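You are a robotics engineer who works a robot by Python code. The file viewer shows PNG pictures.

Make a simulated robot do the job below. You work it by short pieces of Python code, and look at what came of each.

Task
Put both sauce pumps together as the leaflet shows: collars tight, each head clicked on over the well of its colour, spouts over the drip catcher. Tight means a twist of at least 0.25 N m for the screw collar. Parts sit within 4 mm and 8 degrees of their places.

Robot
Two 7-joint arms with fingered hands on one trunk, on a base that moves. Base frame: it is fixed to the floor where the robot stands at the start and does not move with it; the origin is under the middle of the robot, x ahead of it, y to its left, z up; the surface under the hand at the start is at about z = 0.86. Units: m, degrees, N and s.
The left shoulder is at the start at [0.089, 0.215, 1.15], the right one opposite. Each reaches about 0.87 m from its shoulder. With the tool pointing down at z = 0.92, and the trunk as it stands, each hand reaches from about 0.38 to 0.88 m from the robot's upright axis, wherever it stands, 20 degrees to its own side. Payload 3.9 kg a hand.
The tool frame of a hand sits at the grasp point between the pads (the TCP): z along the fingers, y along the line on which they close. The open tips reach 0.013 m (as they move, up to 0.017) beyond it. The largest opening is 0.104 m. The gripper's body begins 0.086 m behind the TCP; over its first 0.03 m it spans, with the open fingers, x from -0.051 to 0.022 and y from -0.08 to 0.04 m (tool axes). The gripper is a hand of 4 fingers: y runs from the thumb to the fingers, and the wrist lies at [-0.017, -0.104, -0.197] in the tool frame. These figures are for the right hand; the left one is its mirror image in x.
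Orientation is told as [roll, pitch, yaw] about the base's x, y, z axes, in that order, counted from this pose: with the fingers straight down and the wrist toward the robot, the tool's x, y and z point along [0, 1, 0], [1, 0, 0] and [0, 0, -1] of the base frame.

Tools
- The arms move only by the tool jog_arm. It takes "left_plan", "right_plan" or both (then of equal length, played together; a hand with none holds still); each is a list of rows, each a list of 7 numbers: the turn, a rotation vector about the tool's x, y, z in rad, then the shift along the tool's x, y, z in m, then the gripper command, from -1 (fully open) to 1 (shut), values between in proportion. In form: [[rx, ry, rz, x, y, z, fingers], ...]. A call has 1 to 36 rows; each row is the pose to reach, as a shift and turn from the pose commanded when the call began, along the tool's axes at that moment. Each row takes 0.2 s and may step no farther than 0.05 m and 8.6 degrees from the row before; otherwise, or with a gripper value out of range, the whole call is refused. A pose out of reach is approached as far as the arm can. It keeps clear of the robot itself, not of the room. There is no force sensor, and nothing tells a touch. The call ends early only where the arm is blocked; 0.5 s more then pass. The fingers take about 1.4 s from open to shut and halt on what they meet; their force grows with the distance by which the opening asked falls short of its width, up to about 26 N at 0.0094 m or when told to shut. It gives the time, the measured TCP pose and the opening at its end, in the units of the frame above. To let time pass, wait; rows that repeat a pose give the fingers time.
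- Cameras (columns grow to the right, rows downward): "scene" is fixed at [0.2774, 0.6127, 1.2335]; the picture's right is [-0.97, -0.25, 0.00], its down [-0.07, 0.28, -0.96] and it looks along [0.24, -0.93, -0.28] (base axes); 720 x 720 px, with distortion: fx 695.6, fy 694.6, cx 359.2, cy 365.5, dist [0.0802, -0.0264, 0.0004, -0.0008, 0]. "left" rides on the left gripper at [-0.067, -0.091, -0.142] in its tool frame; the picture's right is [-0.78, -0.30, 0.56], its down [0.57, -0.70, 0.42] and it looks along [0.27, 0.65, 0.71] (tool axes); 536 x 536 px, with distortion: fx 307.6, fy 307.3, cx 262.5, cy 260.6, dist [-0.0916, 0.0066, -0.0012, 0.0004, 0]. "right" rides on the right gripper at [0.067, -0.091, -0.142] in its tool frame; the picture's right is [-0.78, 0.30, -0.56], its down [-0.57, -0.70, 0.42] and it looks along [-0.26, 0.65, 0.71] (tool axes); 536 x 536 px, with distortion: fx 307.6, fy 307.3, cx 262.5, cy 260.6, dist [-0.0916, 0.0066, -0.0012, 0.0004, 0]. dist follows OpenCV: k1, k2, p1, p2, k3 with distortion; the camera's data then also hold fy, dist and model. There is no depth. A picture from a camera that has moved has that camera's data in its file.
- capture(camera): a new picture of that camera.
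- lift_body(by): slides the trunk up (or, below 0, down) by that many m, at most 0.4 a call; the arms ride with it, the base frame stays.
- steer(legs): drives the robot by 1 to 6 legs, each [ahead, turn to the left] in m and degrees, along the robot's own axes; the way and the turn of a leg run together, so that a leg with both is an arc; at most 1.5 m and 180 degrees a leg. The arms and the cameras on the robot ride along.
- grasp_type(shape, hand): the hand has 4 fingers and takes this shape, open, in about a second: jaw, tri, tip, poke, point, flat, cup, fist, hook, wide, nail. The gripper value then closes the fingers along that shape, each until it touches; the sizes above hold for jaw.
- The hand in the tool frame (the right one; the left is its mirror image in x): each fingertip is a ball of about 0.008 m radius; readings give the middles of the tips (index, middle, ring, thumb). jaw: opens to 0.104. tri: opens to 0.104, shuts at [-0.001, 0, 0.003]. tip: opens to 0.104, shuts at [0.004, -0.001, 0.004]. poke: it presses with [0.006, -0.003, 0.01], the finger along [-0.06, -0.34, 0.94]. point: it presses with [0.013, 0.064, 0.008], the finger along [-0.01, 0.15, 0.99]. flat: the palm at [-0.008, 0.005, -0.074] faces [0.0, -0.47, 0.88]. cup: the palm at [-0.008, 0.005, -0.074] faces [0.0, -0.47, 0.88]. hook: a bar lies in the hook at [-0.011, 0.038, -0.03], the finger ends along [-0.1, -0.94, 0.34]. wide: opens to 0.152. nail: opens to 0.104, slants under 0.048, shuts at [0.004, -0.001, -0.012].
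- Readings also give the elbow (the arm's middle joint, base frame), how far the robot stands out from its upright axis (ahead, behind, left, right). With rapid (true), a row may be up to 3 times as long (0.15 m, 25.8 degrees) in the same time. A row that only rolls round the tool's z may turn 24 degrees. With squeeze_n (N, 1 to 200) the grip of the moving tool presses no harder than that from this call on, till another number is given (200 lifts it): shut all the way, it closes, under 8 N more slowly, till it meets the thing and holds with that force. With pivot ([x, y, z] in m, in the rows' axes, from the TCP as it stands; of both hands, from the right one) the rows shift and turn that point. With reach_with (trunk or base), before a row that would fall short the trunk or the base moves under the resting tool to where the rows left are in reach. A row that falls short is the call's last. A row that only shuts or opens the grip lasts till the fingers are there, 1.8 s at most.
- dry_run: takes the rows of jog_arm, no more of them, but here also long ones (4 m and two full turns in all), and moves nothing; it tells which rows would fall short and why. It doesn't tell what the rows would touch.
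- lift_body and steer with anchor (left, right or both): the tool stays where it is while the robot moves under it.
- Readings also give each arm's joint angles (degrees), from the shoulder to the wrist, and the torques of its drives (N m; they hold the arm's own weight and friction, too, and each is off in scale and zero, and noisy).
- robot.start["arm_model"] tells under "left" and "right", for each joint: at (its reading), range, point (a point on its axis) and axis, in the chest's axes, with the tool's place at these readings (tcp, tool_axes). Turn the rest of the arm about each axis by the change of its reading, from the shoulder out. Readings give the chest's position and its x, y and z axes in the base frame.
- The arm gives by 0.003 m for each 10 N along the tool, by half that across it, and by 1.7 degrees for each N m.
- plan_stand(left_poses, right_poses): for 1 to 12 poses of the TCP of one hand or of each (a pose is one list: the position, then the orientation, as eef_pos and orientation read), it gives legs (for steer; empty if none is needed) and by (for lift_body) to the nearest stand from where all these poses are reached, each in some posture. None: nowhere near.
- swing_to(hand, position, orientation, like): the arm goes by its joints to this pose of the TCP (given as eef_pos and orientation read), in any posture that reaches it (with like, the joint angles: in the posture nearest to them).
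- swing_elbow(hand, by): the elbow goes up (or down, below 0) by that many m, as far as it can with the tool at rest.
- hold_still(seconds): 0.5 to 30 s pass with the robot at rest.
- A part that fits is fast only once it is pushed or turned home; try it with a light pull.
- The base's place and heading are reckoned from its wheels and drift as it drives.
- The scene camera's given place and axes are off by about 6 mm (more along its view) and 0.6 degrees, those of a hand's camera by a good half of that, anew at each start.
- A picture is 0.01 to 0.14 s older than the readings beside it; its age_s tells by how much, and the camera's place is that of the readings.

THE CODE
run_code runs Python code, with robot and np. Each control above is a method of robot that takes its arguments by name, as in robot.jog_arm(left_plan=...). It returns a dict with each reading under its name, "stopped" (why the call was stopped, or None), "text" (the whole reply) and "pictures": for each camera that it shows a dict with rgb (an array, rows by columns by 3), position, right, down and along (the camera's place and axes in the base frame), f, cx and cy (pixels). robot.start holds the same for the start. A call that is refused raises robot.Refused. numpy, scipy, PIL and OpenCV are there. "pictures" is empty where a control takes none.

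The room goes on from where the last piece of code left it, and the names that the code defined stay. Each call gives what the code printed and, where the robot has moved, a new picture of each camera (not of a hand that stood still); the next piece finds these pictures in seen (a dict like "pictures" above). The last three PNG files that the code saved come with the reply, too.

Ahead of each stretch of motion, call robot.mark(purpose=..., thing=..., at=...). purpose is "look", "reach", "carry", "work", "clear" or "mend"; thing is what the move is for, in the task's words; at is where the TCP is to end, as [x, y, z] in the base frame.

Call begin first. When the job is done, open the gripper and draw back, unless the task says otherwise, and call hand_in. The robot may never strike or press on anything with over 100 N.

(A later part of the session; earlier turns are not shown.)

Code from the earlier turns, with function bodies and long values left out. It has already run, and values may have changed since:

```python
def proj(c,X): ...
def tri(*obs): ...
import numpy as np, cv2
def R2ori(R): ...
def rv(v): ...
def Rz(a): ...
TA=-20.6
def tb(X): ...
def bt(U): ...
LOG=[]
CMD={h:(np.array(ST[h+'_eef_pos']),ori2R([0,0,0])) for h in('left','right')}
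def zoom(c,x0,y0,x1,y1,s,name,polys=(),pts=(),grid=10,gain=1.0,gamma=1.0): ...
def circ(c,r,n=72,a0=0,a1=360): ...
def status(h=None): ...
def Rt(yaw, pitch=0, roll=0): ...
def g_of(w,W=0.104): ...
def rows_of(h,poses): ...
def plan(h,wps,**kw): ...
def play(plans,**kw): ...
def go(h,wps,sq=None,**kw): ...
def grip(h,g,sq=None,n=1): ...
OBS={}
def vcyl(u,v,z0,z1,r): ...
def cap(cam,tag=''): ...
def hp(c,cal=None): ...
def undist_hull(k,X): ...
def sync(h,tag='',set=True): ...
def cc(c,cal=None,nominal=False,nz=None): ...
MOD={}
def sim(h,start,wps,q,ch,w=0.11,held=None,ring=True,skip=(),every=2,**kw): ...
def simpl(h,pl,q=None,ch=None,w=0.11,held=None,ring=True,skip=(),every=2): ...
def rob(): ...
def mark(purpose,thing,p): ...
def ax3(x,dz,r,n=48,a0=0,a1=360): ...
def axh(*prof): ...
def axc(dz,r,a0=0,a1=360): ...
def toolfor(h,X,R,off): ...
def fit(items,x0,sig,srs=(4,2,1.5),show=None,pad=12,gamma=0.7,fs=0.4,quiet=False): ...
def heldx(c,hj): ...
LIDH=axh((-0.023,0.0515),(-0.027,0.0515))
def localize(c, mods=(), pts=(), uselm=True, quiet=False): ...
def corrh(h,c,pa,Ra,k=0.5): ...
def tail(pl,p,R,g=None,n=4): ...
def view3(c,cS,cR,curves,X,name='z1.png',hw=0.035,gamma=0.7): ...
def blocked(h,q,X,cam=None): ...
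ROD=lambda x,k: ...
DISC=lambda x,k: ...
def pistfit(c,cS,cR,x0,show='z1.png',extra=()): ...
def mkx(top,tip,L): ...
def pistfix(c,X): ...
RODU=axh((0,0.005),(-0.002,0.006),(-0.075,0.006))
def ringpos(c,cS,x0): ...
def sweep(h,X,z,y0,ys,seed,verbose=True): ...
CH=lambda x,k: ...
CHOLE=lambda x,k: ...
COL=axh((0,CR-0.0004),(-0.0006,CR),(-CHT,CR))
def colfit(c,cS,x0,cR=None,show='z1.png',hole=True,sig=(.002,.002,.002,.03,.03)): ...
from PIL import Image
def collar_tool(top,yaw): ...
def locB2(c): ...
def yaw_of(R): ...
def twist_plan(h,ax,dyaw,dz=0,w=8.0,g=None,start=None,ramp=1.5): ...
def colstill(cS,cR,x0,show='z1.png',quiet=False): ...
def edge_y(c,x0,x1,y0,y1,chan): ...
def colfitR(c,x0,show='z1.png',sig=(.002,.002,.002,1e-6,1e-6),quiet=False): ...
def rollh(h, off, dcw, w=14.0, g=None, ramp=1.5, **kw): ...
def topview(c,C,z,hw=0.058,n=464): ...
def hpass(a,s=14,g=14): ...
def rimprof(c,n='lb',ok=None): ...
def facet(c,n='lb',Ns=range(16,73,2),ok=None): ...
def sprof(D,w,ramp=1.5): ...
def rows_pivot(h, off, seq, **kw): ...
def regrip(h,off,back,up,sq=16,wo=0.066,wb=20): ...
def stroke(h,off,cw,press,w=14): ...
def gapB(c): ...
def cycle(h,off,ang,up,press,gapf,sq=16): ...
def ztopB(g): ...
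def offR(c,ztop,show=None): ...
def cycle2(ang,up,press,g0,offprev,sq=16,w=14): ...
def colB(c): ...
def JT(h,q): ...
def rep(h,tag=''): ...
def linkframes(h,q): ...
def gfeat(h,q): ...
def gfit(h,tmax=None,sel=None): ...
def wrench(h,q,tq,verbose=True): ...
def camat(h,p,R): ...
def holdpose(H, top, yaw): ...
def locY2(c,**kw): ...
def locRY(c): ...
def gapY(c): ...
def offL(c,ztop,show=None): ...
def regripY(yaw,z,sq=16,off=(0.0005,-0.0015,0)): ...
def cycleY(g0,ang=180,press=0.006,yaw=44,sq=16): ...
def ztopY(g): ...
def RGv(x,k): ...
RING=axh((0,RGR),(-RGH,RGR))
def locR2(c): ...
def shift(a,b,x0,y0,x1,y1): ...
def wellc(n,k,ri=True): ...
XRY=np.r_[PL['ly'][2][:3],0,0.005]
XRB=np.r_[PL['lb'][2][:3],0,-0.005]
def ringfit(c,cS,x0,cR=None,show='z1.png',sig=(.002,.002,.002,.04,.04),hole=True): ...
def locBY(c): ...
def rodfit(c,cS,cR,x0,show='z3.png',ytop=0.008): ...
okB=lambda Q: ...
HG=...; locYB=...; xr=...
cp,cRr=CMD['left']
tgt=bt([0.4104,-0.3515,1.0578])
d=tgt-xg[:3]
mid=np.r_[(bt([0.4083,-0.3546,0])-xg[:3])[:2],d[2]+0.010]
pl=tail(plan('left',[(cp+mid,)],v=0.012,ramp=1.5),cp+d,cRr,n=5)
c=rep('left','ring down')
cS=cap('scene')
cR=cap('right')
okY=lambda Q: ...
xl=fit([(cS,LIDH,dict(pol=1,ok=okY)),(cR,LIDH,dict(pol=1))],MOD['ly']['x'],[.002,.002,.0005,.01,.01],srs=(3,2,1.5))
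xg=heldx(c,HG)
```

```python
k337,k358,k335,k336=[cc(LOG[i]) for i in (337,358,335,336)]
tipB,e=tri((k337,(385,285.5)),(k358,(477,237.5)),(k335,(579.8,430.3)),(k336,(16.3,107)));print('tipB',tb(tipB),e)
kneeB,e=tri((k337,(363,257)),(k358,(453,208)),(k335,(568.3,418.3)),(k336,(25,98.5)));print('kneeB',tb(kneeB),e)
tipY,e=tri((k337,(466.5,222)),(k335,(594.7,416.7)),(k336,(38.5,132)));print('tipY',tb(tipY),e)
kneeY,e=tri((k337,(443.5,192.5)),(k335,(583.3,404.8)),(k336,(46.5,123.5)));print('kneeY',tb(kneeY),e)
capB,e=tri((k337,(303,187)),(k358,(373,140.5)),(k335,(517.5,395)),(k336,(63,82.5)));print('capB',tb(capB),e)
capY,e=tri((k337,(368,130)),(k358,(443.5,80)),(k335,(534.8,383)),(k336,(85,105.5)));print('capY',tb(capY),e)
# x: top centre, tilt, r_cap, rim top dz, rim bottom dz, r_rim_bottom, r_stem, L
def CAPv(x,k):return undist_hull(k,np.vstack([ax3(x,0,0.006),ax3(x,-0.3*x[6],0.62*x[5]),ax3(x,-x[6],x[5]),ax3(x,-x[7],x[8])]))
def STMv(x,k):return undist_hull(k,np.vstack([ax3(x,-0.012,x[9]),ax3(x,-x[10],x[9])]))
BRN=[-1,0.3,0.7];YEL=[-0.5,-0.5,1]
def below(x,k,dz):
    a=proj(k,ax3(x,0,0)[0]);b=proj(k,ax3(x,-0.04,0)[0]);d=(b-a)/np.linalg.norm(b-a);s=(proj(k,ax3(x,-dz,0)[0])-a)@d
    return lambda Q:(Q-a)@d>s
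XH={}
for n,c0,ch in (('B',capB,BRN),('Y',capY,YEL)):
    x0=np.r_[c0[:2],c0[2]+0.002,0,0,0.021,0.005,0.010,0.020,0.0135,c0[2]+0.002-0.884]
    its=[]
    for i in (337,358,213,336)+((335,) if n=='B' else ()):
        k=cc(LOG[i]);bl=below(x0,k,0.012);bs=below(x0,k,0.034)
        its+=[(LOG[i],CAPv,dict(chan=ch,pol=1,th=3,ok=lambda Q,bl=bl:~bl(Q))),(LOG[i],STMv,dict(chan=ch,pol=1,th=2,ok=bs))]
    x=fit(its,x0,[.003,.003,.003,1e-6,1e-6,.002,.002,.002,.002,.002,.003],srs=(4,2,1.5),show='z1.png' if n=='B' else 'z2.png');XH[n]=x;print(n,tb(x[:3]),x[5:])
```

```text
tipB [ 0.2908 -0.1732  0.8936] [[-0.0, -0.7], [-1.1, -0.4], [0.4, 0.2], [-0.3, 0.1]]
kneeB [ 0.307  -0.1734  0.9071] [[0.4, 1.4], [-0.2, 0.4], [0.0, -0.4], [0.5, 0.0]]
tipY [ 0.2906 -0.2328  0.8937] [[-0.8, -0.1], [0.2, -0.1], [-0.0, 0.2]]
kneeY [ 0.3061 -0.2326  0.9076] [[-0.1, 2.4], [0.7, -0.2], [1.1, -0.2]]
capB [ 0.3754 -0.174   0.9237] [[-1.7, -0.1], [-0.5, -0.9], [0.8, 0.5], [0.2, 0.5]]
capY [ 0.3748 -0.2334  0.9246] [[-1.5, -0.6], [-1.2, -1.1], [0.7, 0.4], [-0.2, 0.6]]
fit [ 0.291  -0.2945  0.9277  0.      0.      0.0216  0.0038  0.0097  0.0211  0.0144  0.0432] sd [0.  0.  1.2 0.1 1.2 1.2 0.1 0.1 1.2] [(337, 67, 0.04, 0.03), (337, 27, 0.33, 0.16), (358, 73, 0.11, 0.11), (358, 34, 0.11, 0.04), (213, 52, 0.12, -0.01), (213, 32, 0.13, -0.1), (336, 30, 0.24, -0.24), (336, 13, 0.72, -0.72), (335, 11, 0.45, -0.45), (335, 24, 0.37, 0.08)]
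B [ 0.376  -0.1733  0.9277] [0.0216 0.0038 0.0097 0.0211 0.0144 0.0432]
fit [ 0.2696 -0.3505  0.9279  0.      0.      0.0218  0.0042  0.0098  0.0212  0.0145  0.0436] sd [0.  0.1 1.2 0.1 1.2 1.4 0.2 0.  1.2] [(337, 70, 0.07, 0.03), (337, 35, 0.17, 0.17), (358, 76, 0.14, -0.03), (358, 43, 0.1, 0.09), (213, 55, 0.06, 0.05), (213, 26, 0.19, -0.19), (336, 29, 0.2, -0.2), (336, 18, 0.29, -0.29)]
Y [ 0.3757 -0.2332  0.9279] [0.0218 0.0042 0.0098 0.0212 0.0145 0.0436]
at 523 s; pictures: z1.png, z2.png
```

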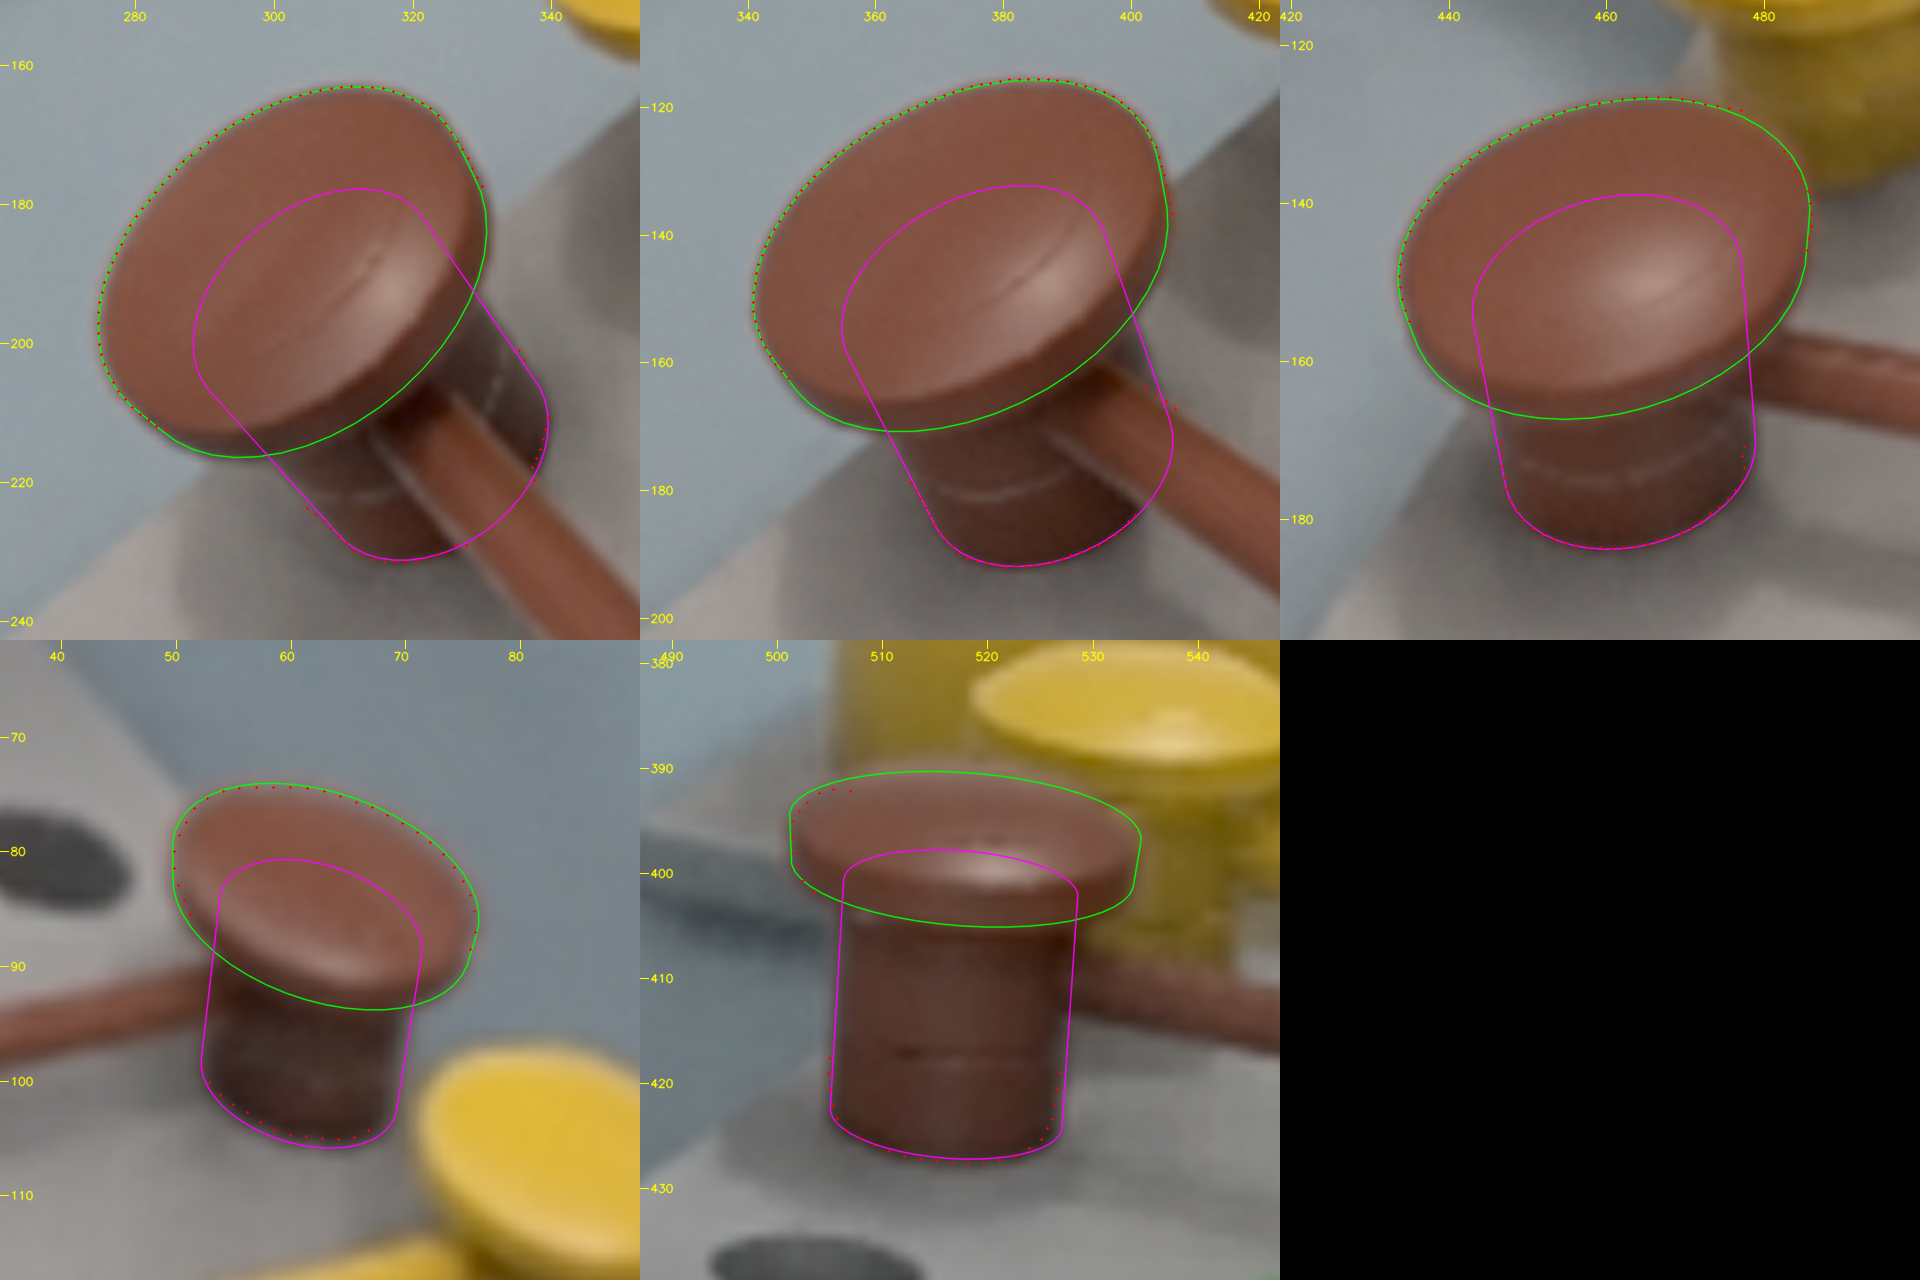

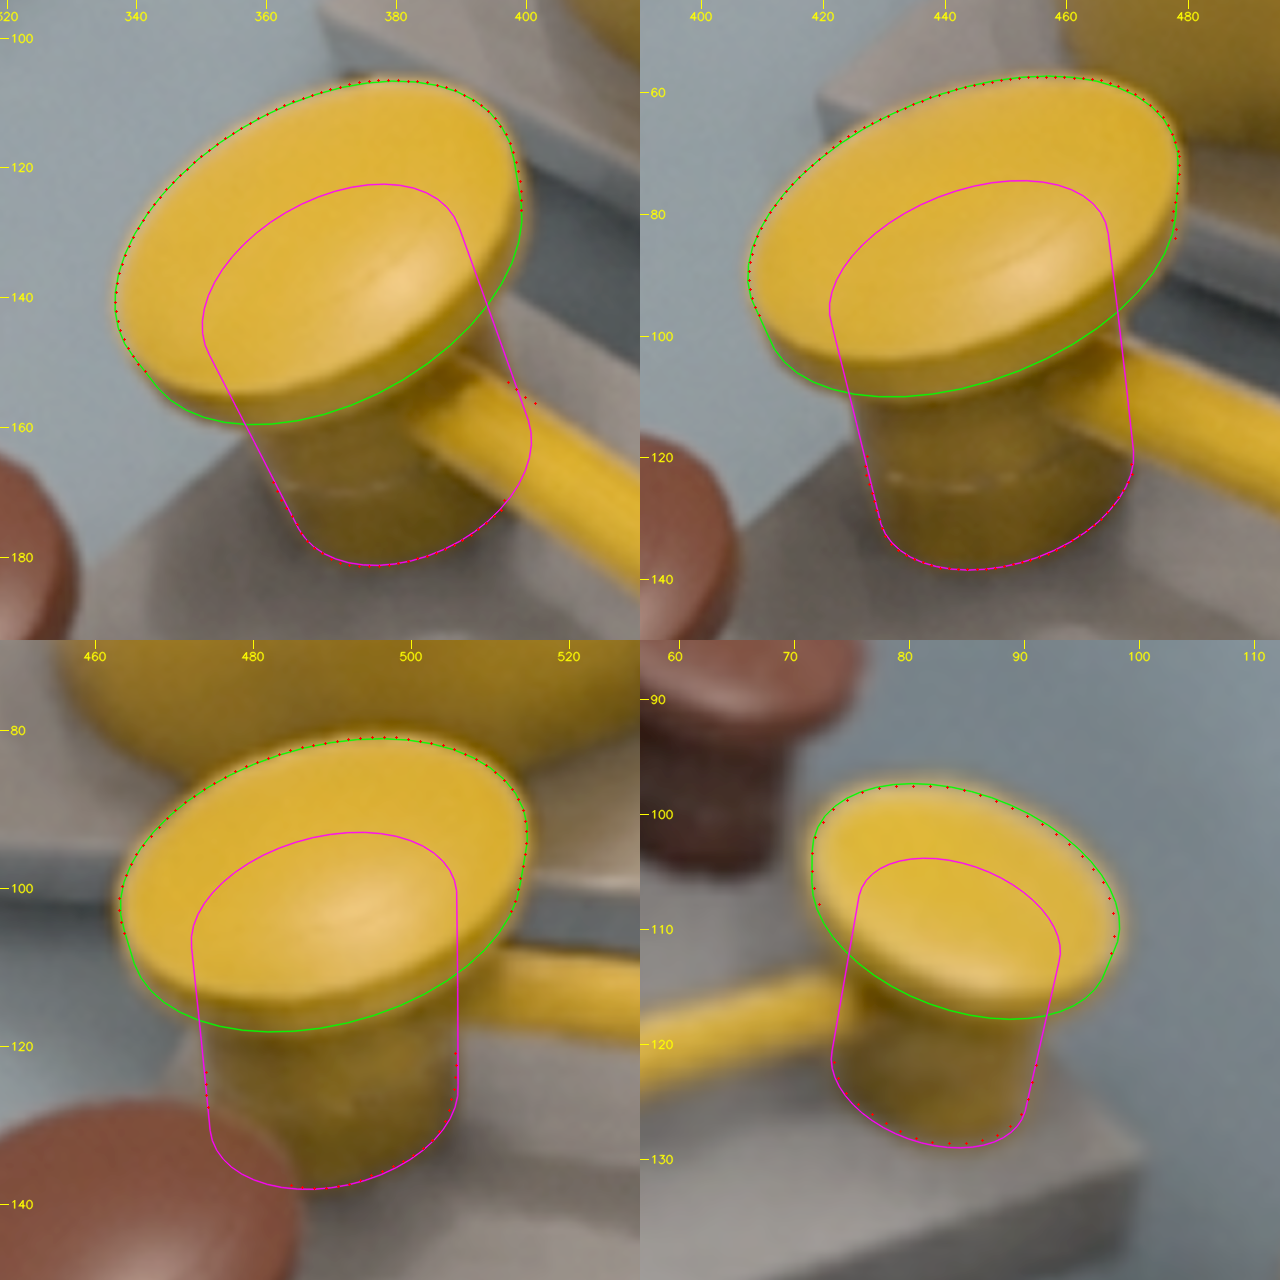

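```python
HT=0.0434   # head height
CAPH=axh((0,0.006),(-0.0012,0.0135),(-0.004,0.0217),(-0.0098,0.0212));STEM=axh((-0.012,0.0144),(-HT,0.0144));CRIM=axc(-0.004,0.0217)
XHB=np.r_[XH['B'][:2],0.9278,0,0];XHY=np.r_[XH['Y'][:2],0.9279,0,0]
MOD['hB']={'x':XHB};MOD['hY']={'x':XHY}
def headobs(x):
    c0=tb(x[:3]);return np.vstack([vcyl(c0[0],c0[1],x[2]-0.010,x[2]-0.003,0.0217),vcyl(c0[0],c0[1],x[2]-0.04,x[2]-0.012,0.0145)]+[circ(bt([c0[0]-d,c0[1],x[2]-0.019-max(0,d-0.07)]),0.0045,6) for d in np.arange(0.015,0.09,0.005)])
OBS.pop('heads');OBS['headB']=headobs(XHB);OBS['headY']=headobs(XHY)
cp,cRr=CMD['left']
RH=Rt(-35)
phB=toolfor('left',XHB[:3]+[0,0,0.033],RH,[0.0005,-0.001,0])
mark('clear','green ring',np.r_[cp[:2],1.15])
play({'left':[(cp+[0,0,-0.0012],cRr,1),(cp+[0,0,-0.0012],cRr,g_of(0.044))]})
wps=[(np.r_[cp[:2],1.158],Rt(-17)),(bt([0.392,-0.255,1.16]),Rt(-25),g_of(0.05)),(bt([0.378,-0.178,1.05]),RH,g_of(0.058)),(phB+[0,0,0.012],RH)]
pl=tail(plan('left',wps,v=0.04,blend=0.03),phB,RH,n=3)
q,st=simpl('left',pl,w=0.058,ring=False,every=2)
q,st=sim('left',st,[(phB-[0,0,0.033],RH)],q,rob(),w=0.056,ring=False,every=0,skip=('headB',))
c=rep('left','ring let go');cS=cap('scene')
r=robot.dry_run(left_plan=rows_of('left',pl));print(r['text'][:60])
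```

```text
[ 0.414 -0.353  1.069] [ 49.  25. -63.  92.  18. -80.  78.] 0.0001 [0.24 0.04 1.24] [(0.004, 'palm', 'rodY'), (0.013, 'thumbtip', 'rodY')]
   [ 0.414 -0.353  1.134] [ 53.  26. -59.  98.  23. -88.  74.] 0.0 [0.26 0.03 1.26] [(0.016, 'thumbtip', 'rodY'), (0.03, 'fing', 'rodY')]
   [ 0.403 -0.303  1.159] [ 49.  35. -54. 111.  27. -89.  69.] 0.0 [0.26 0.08 1.26] [(0.037, 'fing', 'rodY'), (0.053, 'fing', 'rodY')]
   [ 0.389 -0.241  1.139] [ 39.  47. -51. 122.  27. -83.  64.] 0.0 [0.23 0.16 1.26] [(0.07, 'fing', 'rodY'), (0.084, 'fing', 'rodY')]
   [ 0.382 -0.198  1.078] [ 29.  54. -53. 124.  24. -70.  59.] 0.0 [0.2  0.21 1.25] [(0.088, 'fing', 'lidY'), (0.094, 'fing', 'jarY')]
   [ 0.377 -0.176  1.01 ] [ 22.  55. -56. 119.  17. -59.  57.] 0.0 [0.18 0.22 1.24] [(0.072, 'thumbtip', 'headB'), (0.074, 'fing', 'headY')]
   [ 0.376 -0.174  0.973] [ 20.  52. -58. 113.  13. -55.  58.] 0.0 [0.17 0.22 1.23] [(0.036, 'thumbtip', 'headB'), (0.037, 'fing', 'headY')]
   [ 0.376 -0.174  0.963] [ 20.  51. -58. 112.  12. -53.  58.] 0.0001 [0.17 0.22 1.22] [(0.027, 'thumbtip', 'headB'), (0.028, 'fing', 'headY')]
   [ 0.376 -0.174  0.961] [ 20.  51. -58. 111.  12. -53.  58.] 0.0 [0.17 0.21 1.22] [(0.025, 'thumbtip', 'headB'), (0.026, 'fing', 'headY')]
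worst (0.004, 'palm', 'rodY', 0) emax 0.0001 q [ 20.  51. -58. 111.  12. -53.  58.]
worst (0.005, 'fing', 'headY', 2) emax 0.0002 q [ 19.  48. -60. 106.   9. -49.  59.]
ring let go #370 err [ 0.2 -0.2 -0.4] [-0.6  1.4  0.9] [-0.04 -0.22  0.14] cam [ 0.06 -0.14  0.07] w 0.0426 tq [17.57, 1.14, 10.87, 5.18, -1.7, 0.26, 0.17] q [ 49.  24. -64.  91.  17. -80.  79.]
every row is in reach
left fingertips at the last pose, as n
at 525 s; pictures: scene, left
```

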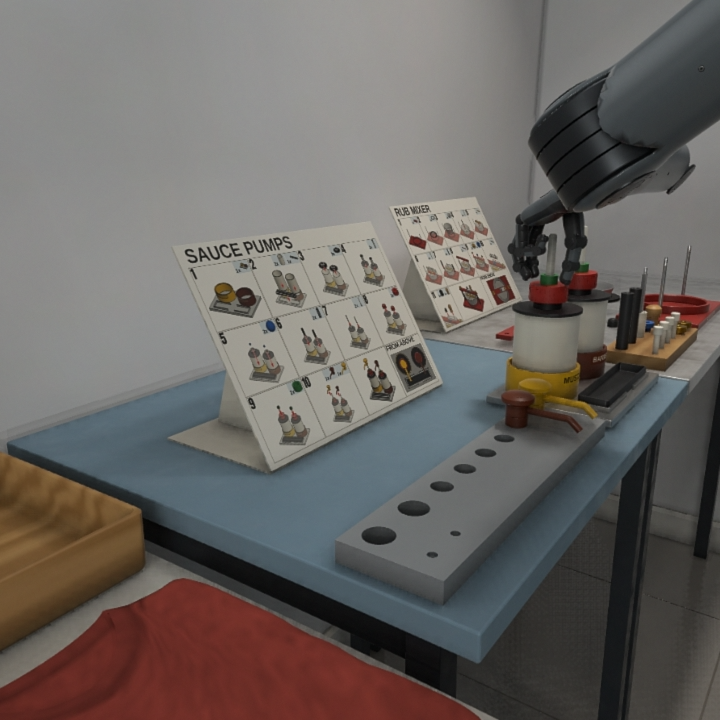

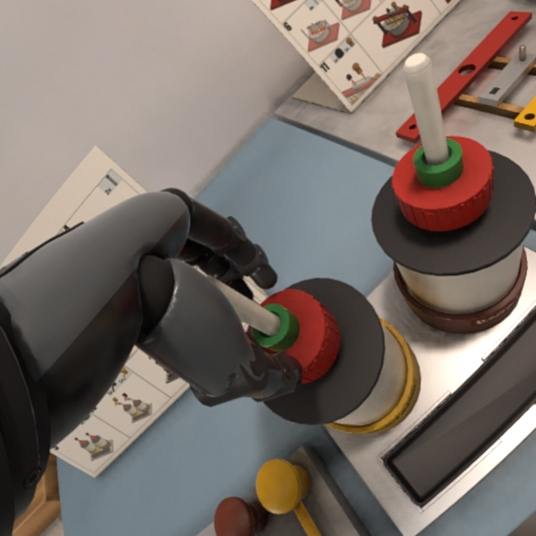

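```python
mark('reach','brown head',XHB[:3])
play({'left':pl});status('left');c=sync('left','over headB',set=False);cS=cap('scene');cR=cap('right');locR2(cR)
localize(c,[('hY',CAPH,dict(chan=YEL,pol=1,th=3,ok=lambda Q:Q[:,1]<Q[:,1].mean())),('hB',CAPH,dict(chan=BRN,pol=1,th=3,ok=lambda Q:Q[:,1]<Q[:,1].mean()))])
p,R=hp(c);print('head in tool',np.round(R.T@(XHB[:3]-p)*1e3,1),tb(p),np.round(R2ori(R),2));LH1=c
view3(c,cS,cR,[(CAPH,XHB),(STEM,XHB),(CAPH,XHY)],XHB[:3],name='z2.png',hw=0.05)
```

```text
left p [ 0.2917 -0.2969  0.9617] tb [ 0.3775 -0.1753  0.9617] ori [-0.1, 0.0, -55.2] w 0.0576 err mm [ 0.6 -1.3  0.9] deg [-0.03  0.08  0.25]
   q [20.1, 51.2, -58.3, 111.4, 11.8, -53.6, 58.4] elb [0.171 0.222 1.223] tq [11.03, 3.32, 9.7, 6.1, -1.53, 0.54, 0.23]
   t 528.2 stopped None chest [-0.1765, -0.0569, 1.4023] [-0.1751, -0.056, -41.4]
left #372 true [ 0.2898 -0.296   0.9625] tb [ 0.3754 -0.1751  0.9625] ori [ -0.08  -0.11 -55.57] err [-1.3 -0.4  1.7] [-0.13  0.    0.03] w 0.0576
  loc #372 [ 0.9 -0.1 -0.3  0.9 -0.8  1.2] lm 24 [('hY', 62, 0.2), ('hB', 63, 0.2)]
head in tool [ 1.1 -1.2 34.4] [ 0.3763 -0.1748  0.9622] [ -0.01  -0.1  -55.5 ]
at 528 s; pictures: scene, left, z2.png
```

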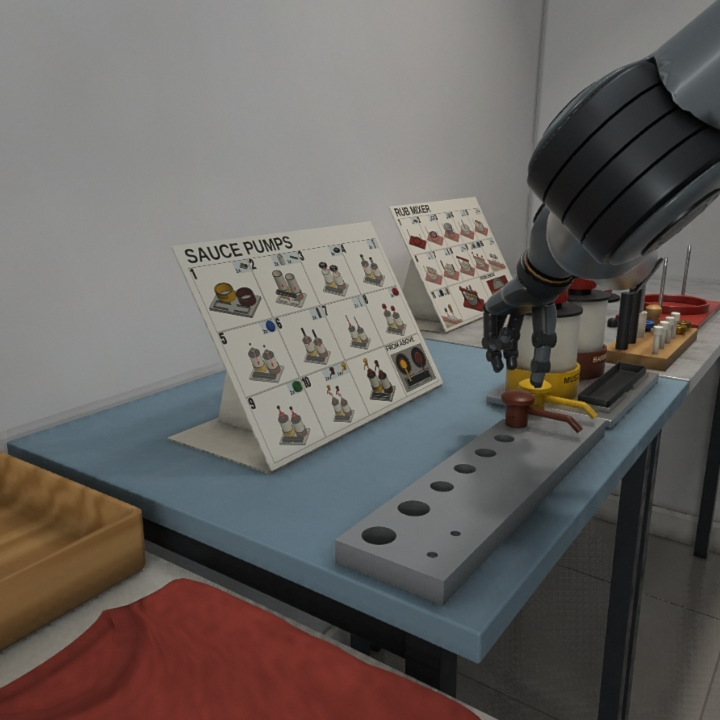

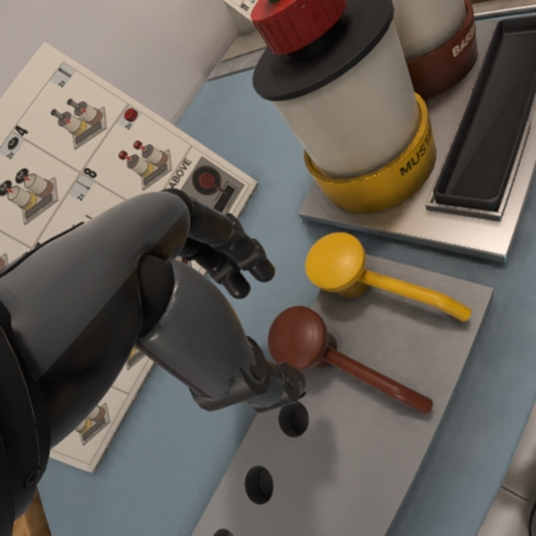

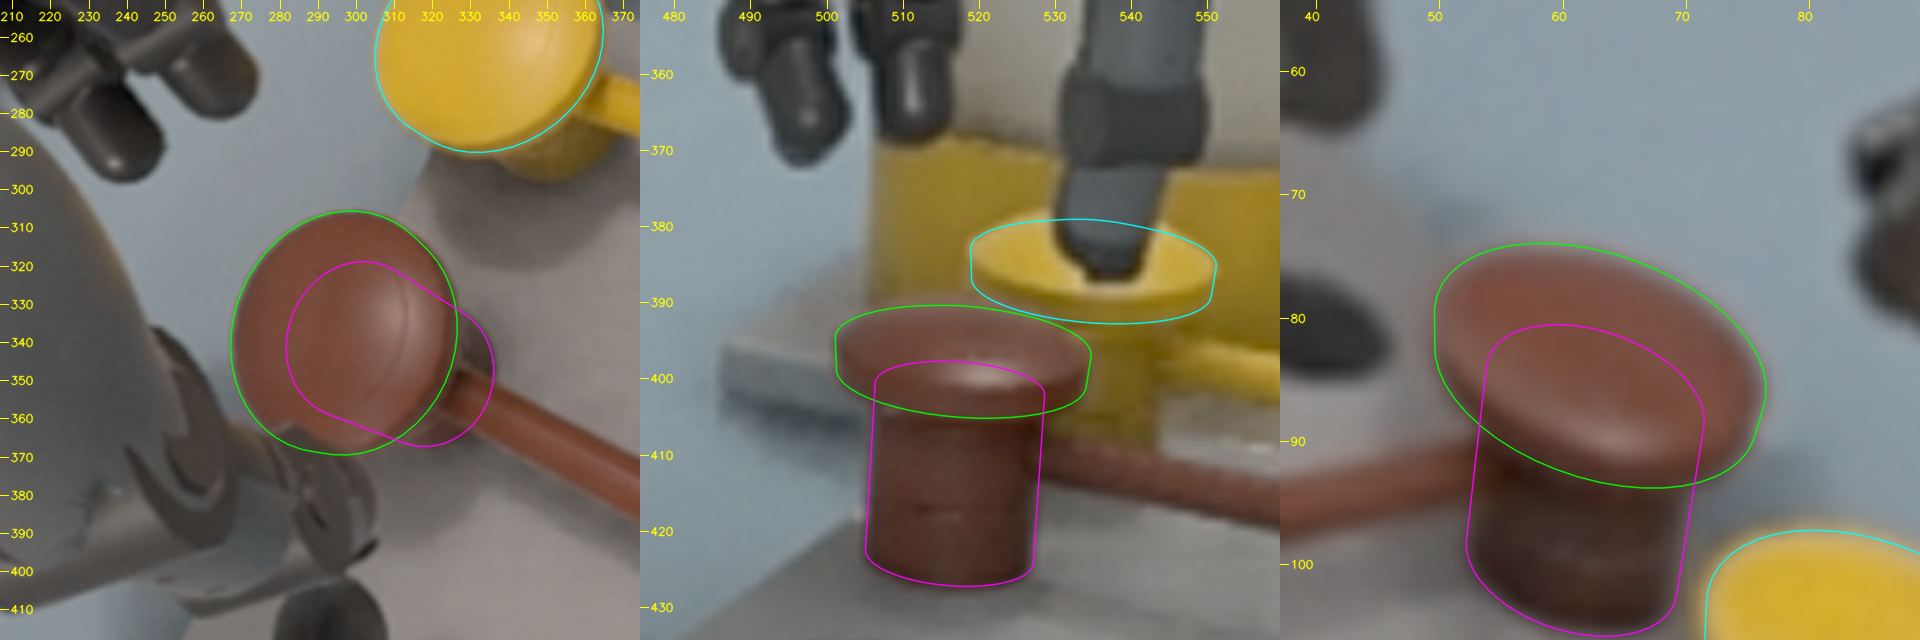

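```python
pa=toolfor('left',XHB[:3],RH,[0.0005,-0.0012,-0.0006]);pc,Rc=corrh('left',c,pa,RH,0.6);print(tb(pa),tb(pc))
pl=plan('left',[(pc+[0,0,0.008],Rc,g_of(0.053))],v=0.015,ramp=1.0)
play({'left':tail(pl,pc,Rc,n=3)})
grip('left',1,sq=8,n=2);c=rep('left','headB gripped');cS=cap('scene');cR=cap('right');locR2(cR)
localize(c,[('hY',CAPH,dict(chan=YEL,pol=1,th=3,ok=lambda Q:Q[:,1]<Q[:,1].mean()))])
p,R=hp(c);print('head in tool',np.round(R.T@(XHB[:3]-p)*1e3,1))
view3(c,cS,cR,[(CAPH,XHB),(STEM,XHB)],XHB[:3]-[0,0,0.008],name='z2.png',hw=0.045)
```

```text
[ 0.3767 -0.1744  0.9272] [ 0.3768 -0.174   0.9263]
headB gripped #375 err [0.4 0.4 0.1] [-1.3  0.2  1.3] [-0.16 -0.01  0.31] cam [-0.03  0.    0.17] w 0.036 tq [10.76, 3.35, 7.82, 6.33, -1.05, 0.17, 0.14] q [ 18.  48. -59. 106.   8. -50.  59.]
  loc #375 [ 0.2 -0.1  0.6 -0.8 -0.1 -0.7] lm 21 [('hY', 64, 0.07)]
head in tool [ 1.  -0.3  0.4]
at 531 s; pictures: scene, left, z2.png
```

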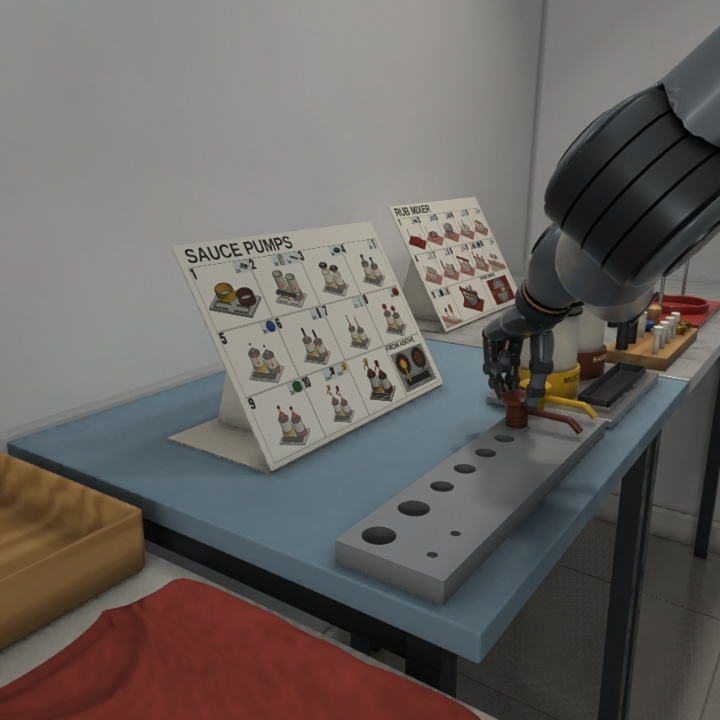

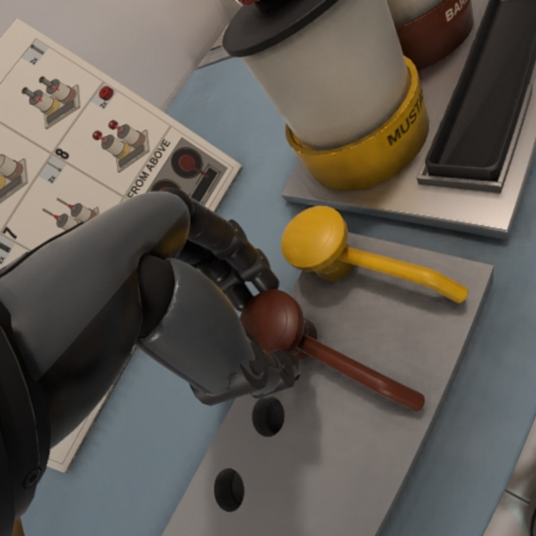

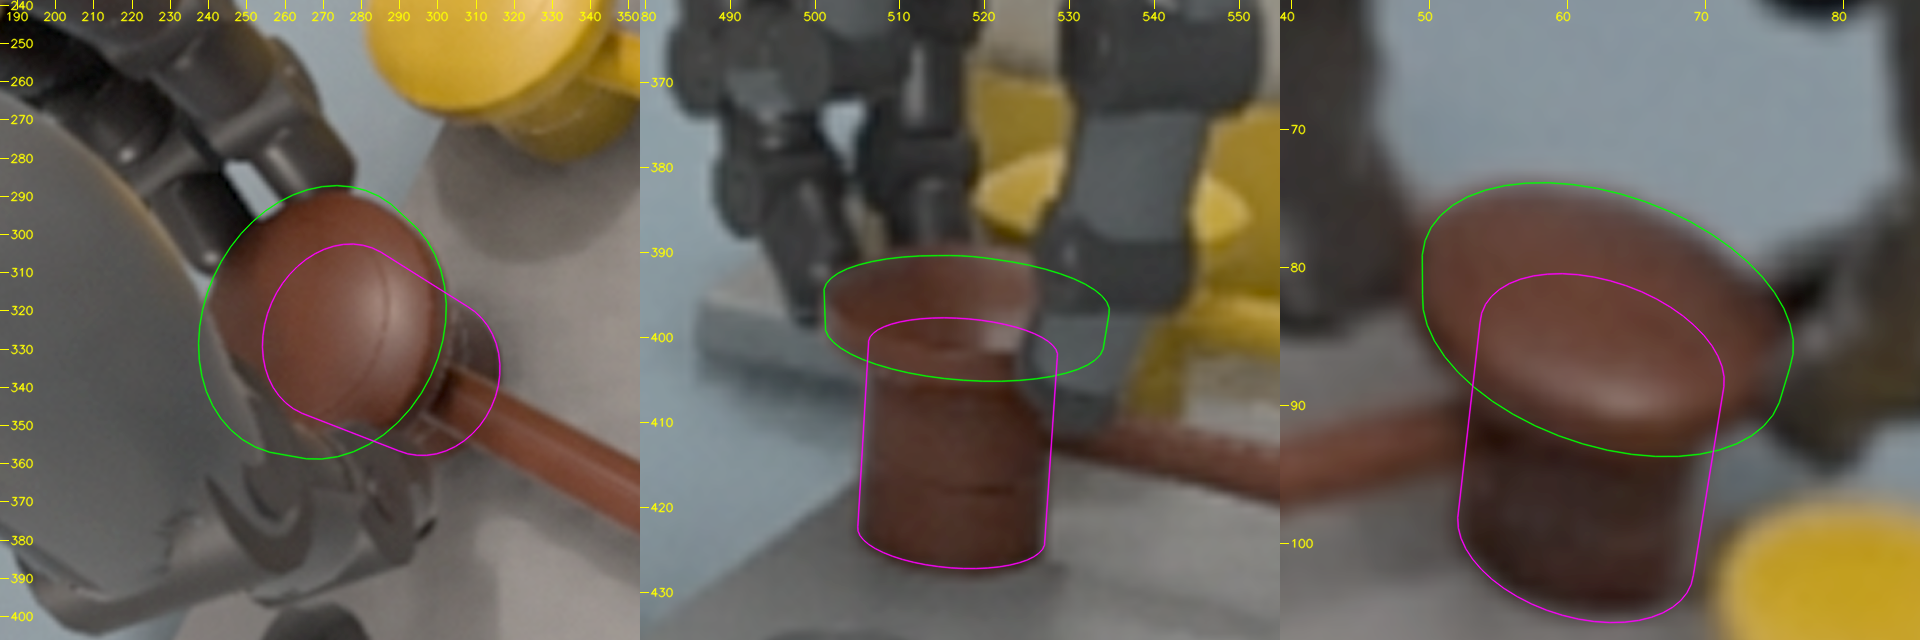

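```python
mark('carry','brown head',np.r_[XRB[:2],1.15])
go('left',[(CMD['left'][0]+[0,0,0.03],)],v=0.012,ramp=1.0)
c=rep('left','headB lifted');cS=cap('scene');cR=cap('right');locR2(cR)
localize(c,[('hY',CAPH,dict(chan=YEL,pol=1,th=3,ok=lambda Q:Q[:,0]>Q[:,0].mean()-10))])
HH=(np.array([0.001,-0.001,0.0002]),np.array([0,0,-1.]))
x0=heldx(c,HH)
view3(c,cS,cR,[(CAPH,x0),(STEM,x0)],x0[:3]-[0,0,0.02]+bt([-0.03,0,0]),name='z2.png',hw=0.065)
```

```text
headB lifted #378 err [-0.3  0.6  0.3] [-0.1  1.5  2.5] [-0.16 -0.01  0.31] cam [-0.11  0.03  0.02] w 0.0346 tq [12.01, 3.46, 9.99, 6.25, -1.32, 0.35, 0.14] q [ 20.  51. -59. 111.  11. -53.  59.]
  loc #378 [-1.1  1.2  0.6 -0.9  2.1 -1.7] lm 23 [('hY', 75, 0.72)]
at 533 s; pictures: scene, left, z2.png
```

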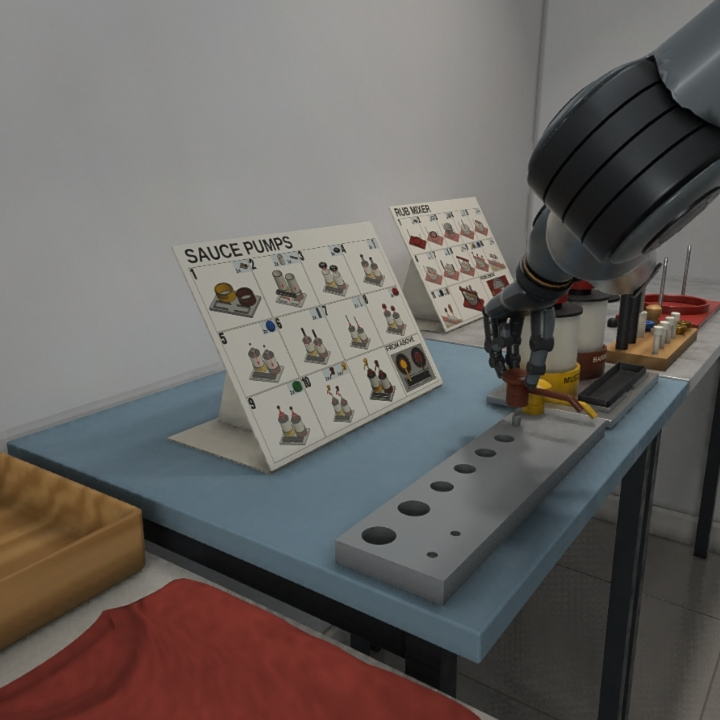

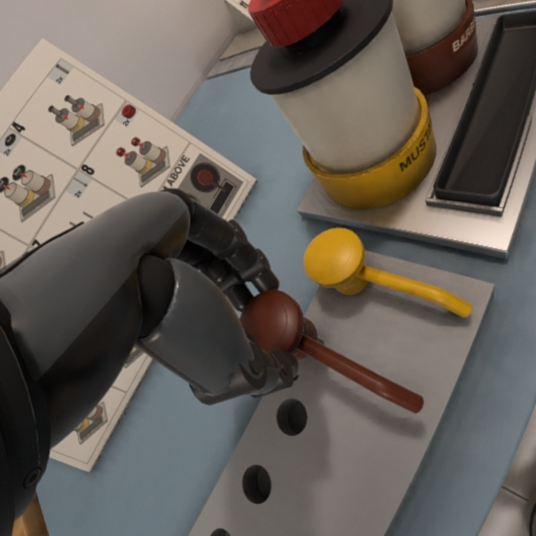

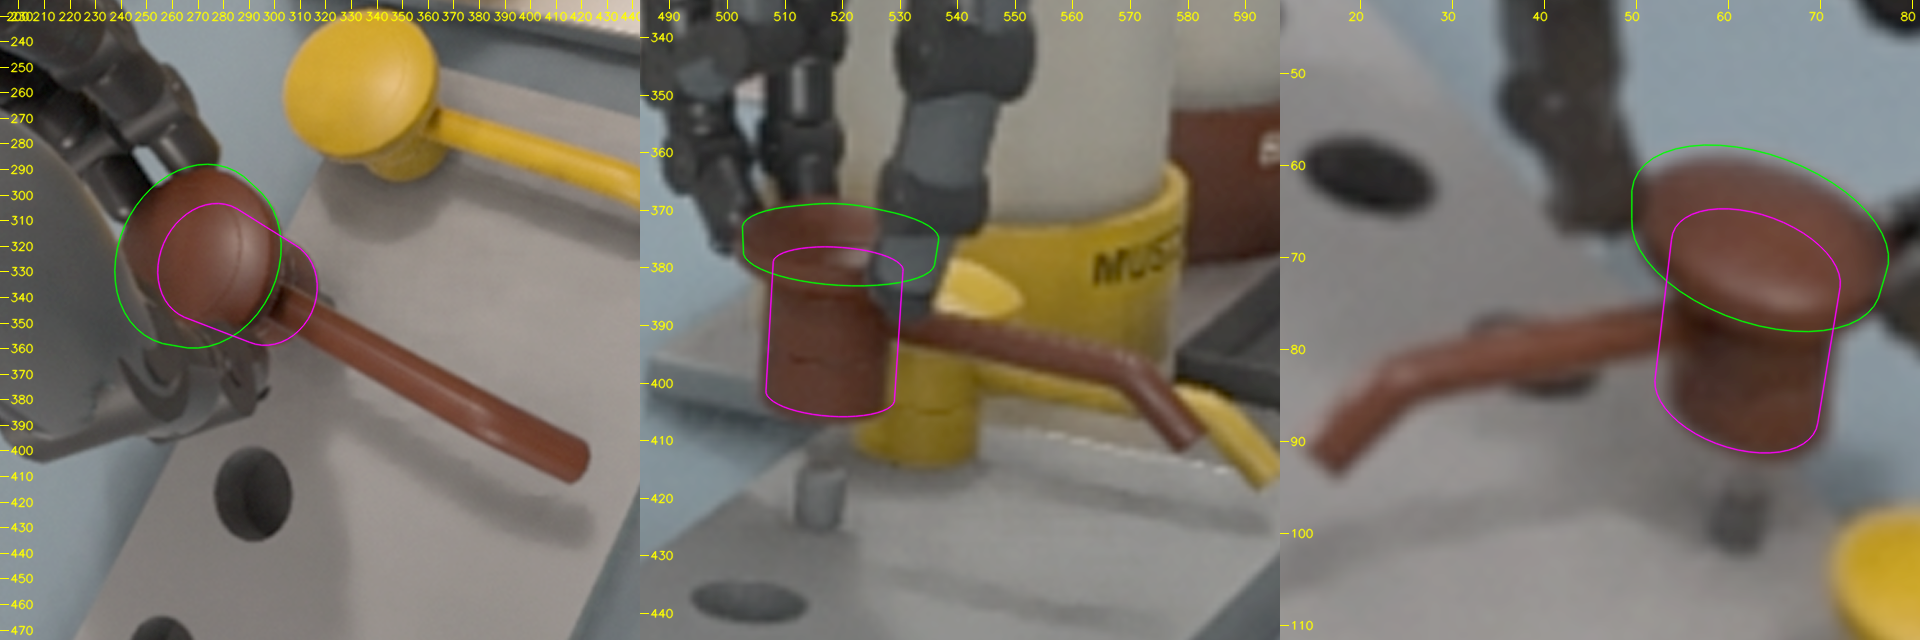

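```python
def hframe(x):return rv([x[3],x[4],0])@Rz(TA+180+np.degrees(x[5]))
def hpt(x,P):return np.array(P,float)@hframe(x).T+x[:3]
SPD=np.array([-0.0195,0.069,-0.0205,0.0852,-0.0342,0.0043])
def tubepts(a,b,r):
    a,b=np.array(a),np.array(b);d=(b-a)/np.linalg.norm(b-a);e1=np.array([0,1.,0]);e2=np.cross(d,e1);t=np.linspace(0,2*np.pi,24,endpoint=False)[:,None]
    C=r*(np.cos(t)*e1+np.sin(t)*e2);return np.vstack([a+C,b+C])
def sd_(x):return x[6:12] if len(x)>6 else SPD
def SPA(x,k):s=sd_(x);return undist_hull(k,hpt(x,tubepts([0.014,0,s[0]],[s[1],0,s[2]],s[5])))
def SPB(x,k):s=sd_(x);return undist_hull(k,hpt(x,tubepts([s[1],0,s[2]],[s[3],0,s[4]],s[5])))
def along(x,k,P0,P1,lo,hi):
    a,b=proj(k,hpt(x,[P0,P1]));d=b-a;return lambda Q:(((Q-a)@d/(d@d))>lo)&(((Q-a)@d/(d@d))<hi)
def spitems(c,x,ch,th=3):
    k=cc(c);s=sd_(x)
    return [(c,SPA,dict(chan=ch,pol=1,th=th,ok=along(x,k,[0.014,0,s[0]],[s[1],0,s[2]],0.3,0.92))),(c,SPB,dict(chan=ch,pol=1,th=th,ok=along(x,k,[s[1],0,s[2]],[s[3],0,s[4]],0.3,2)))]
x0=np.r_[XHB,0,SPD];its=sum([spitems(LOG[i],x0,BRN) for i in (337,358,372,335,336)],[])
x=fit(its,x0,[1e-6]*5+[.02,.001,.002,.001,.002,.002,.0005],srs=(3,2,1.5),show='z3.png');SPD=x[6:12].copy();print(np.degrees(x[5]),SPD)
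localize(c,[('hY',CAPH,dict(chan=YEL,pol=1,th=3,ok=lambda Q:Q[:,1]<Q[:,1].mean()))])
```

```text
fit [ 0.291  -0.2945  0.9278  0.      0.     -0.0042 -0.0204  0.0698 -0.0202  0.0846 -0.0338  0.0043] sd [0.3 0.2 0.3 0.1 0.1 0.1 0. ] [(337, 55, 0.18, 0.14), (337, 41, 0.29, 0.19), (358, 63, 0.16, 0.01), (358, 45, 0.15, 0.05), (372, 72, 0.17, 0.03), (372, 44, 0.12, 0.04), (335, 32, 0.16, -0.08), (335, 20, 0.16, -0.04), (336, 26, 0.26, -0.26), (336, 15, 0.32, -0.32)]
-0.2430111195426329 [-0.0204  0.0698 -0.0202  0.0846 -0.0338  0.0043]
  loc #378 [-0.1 -0.2  0.1 -0.2  0.9  0.5] lm 23 [('hY', 61, 0.09)]
at 533 s; pictures: z3.png
```

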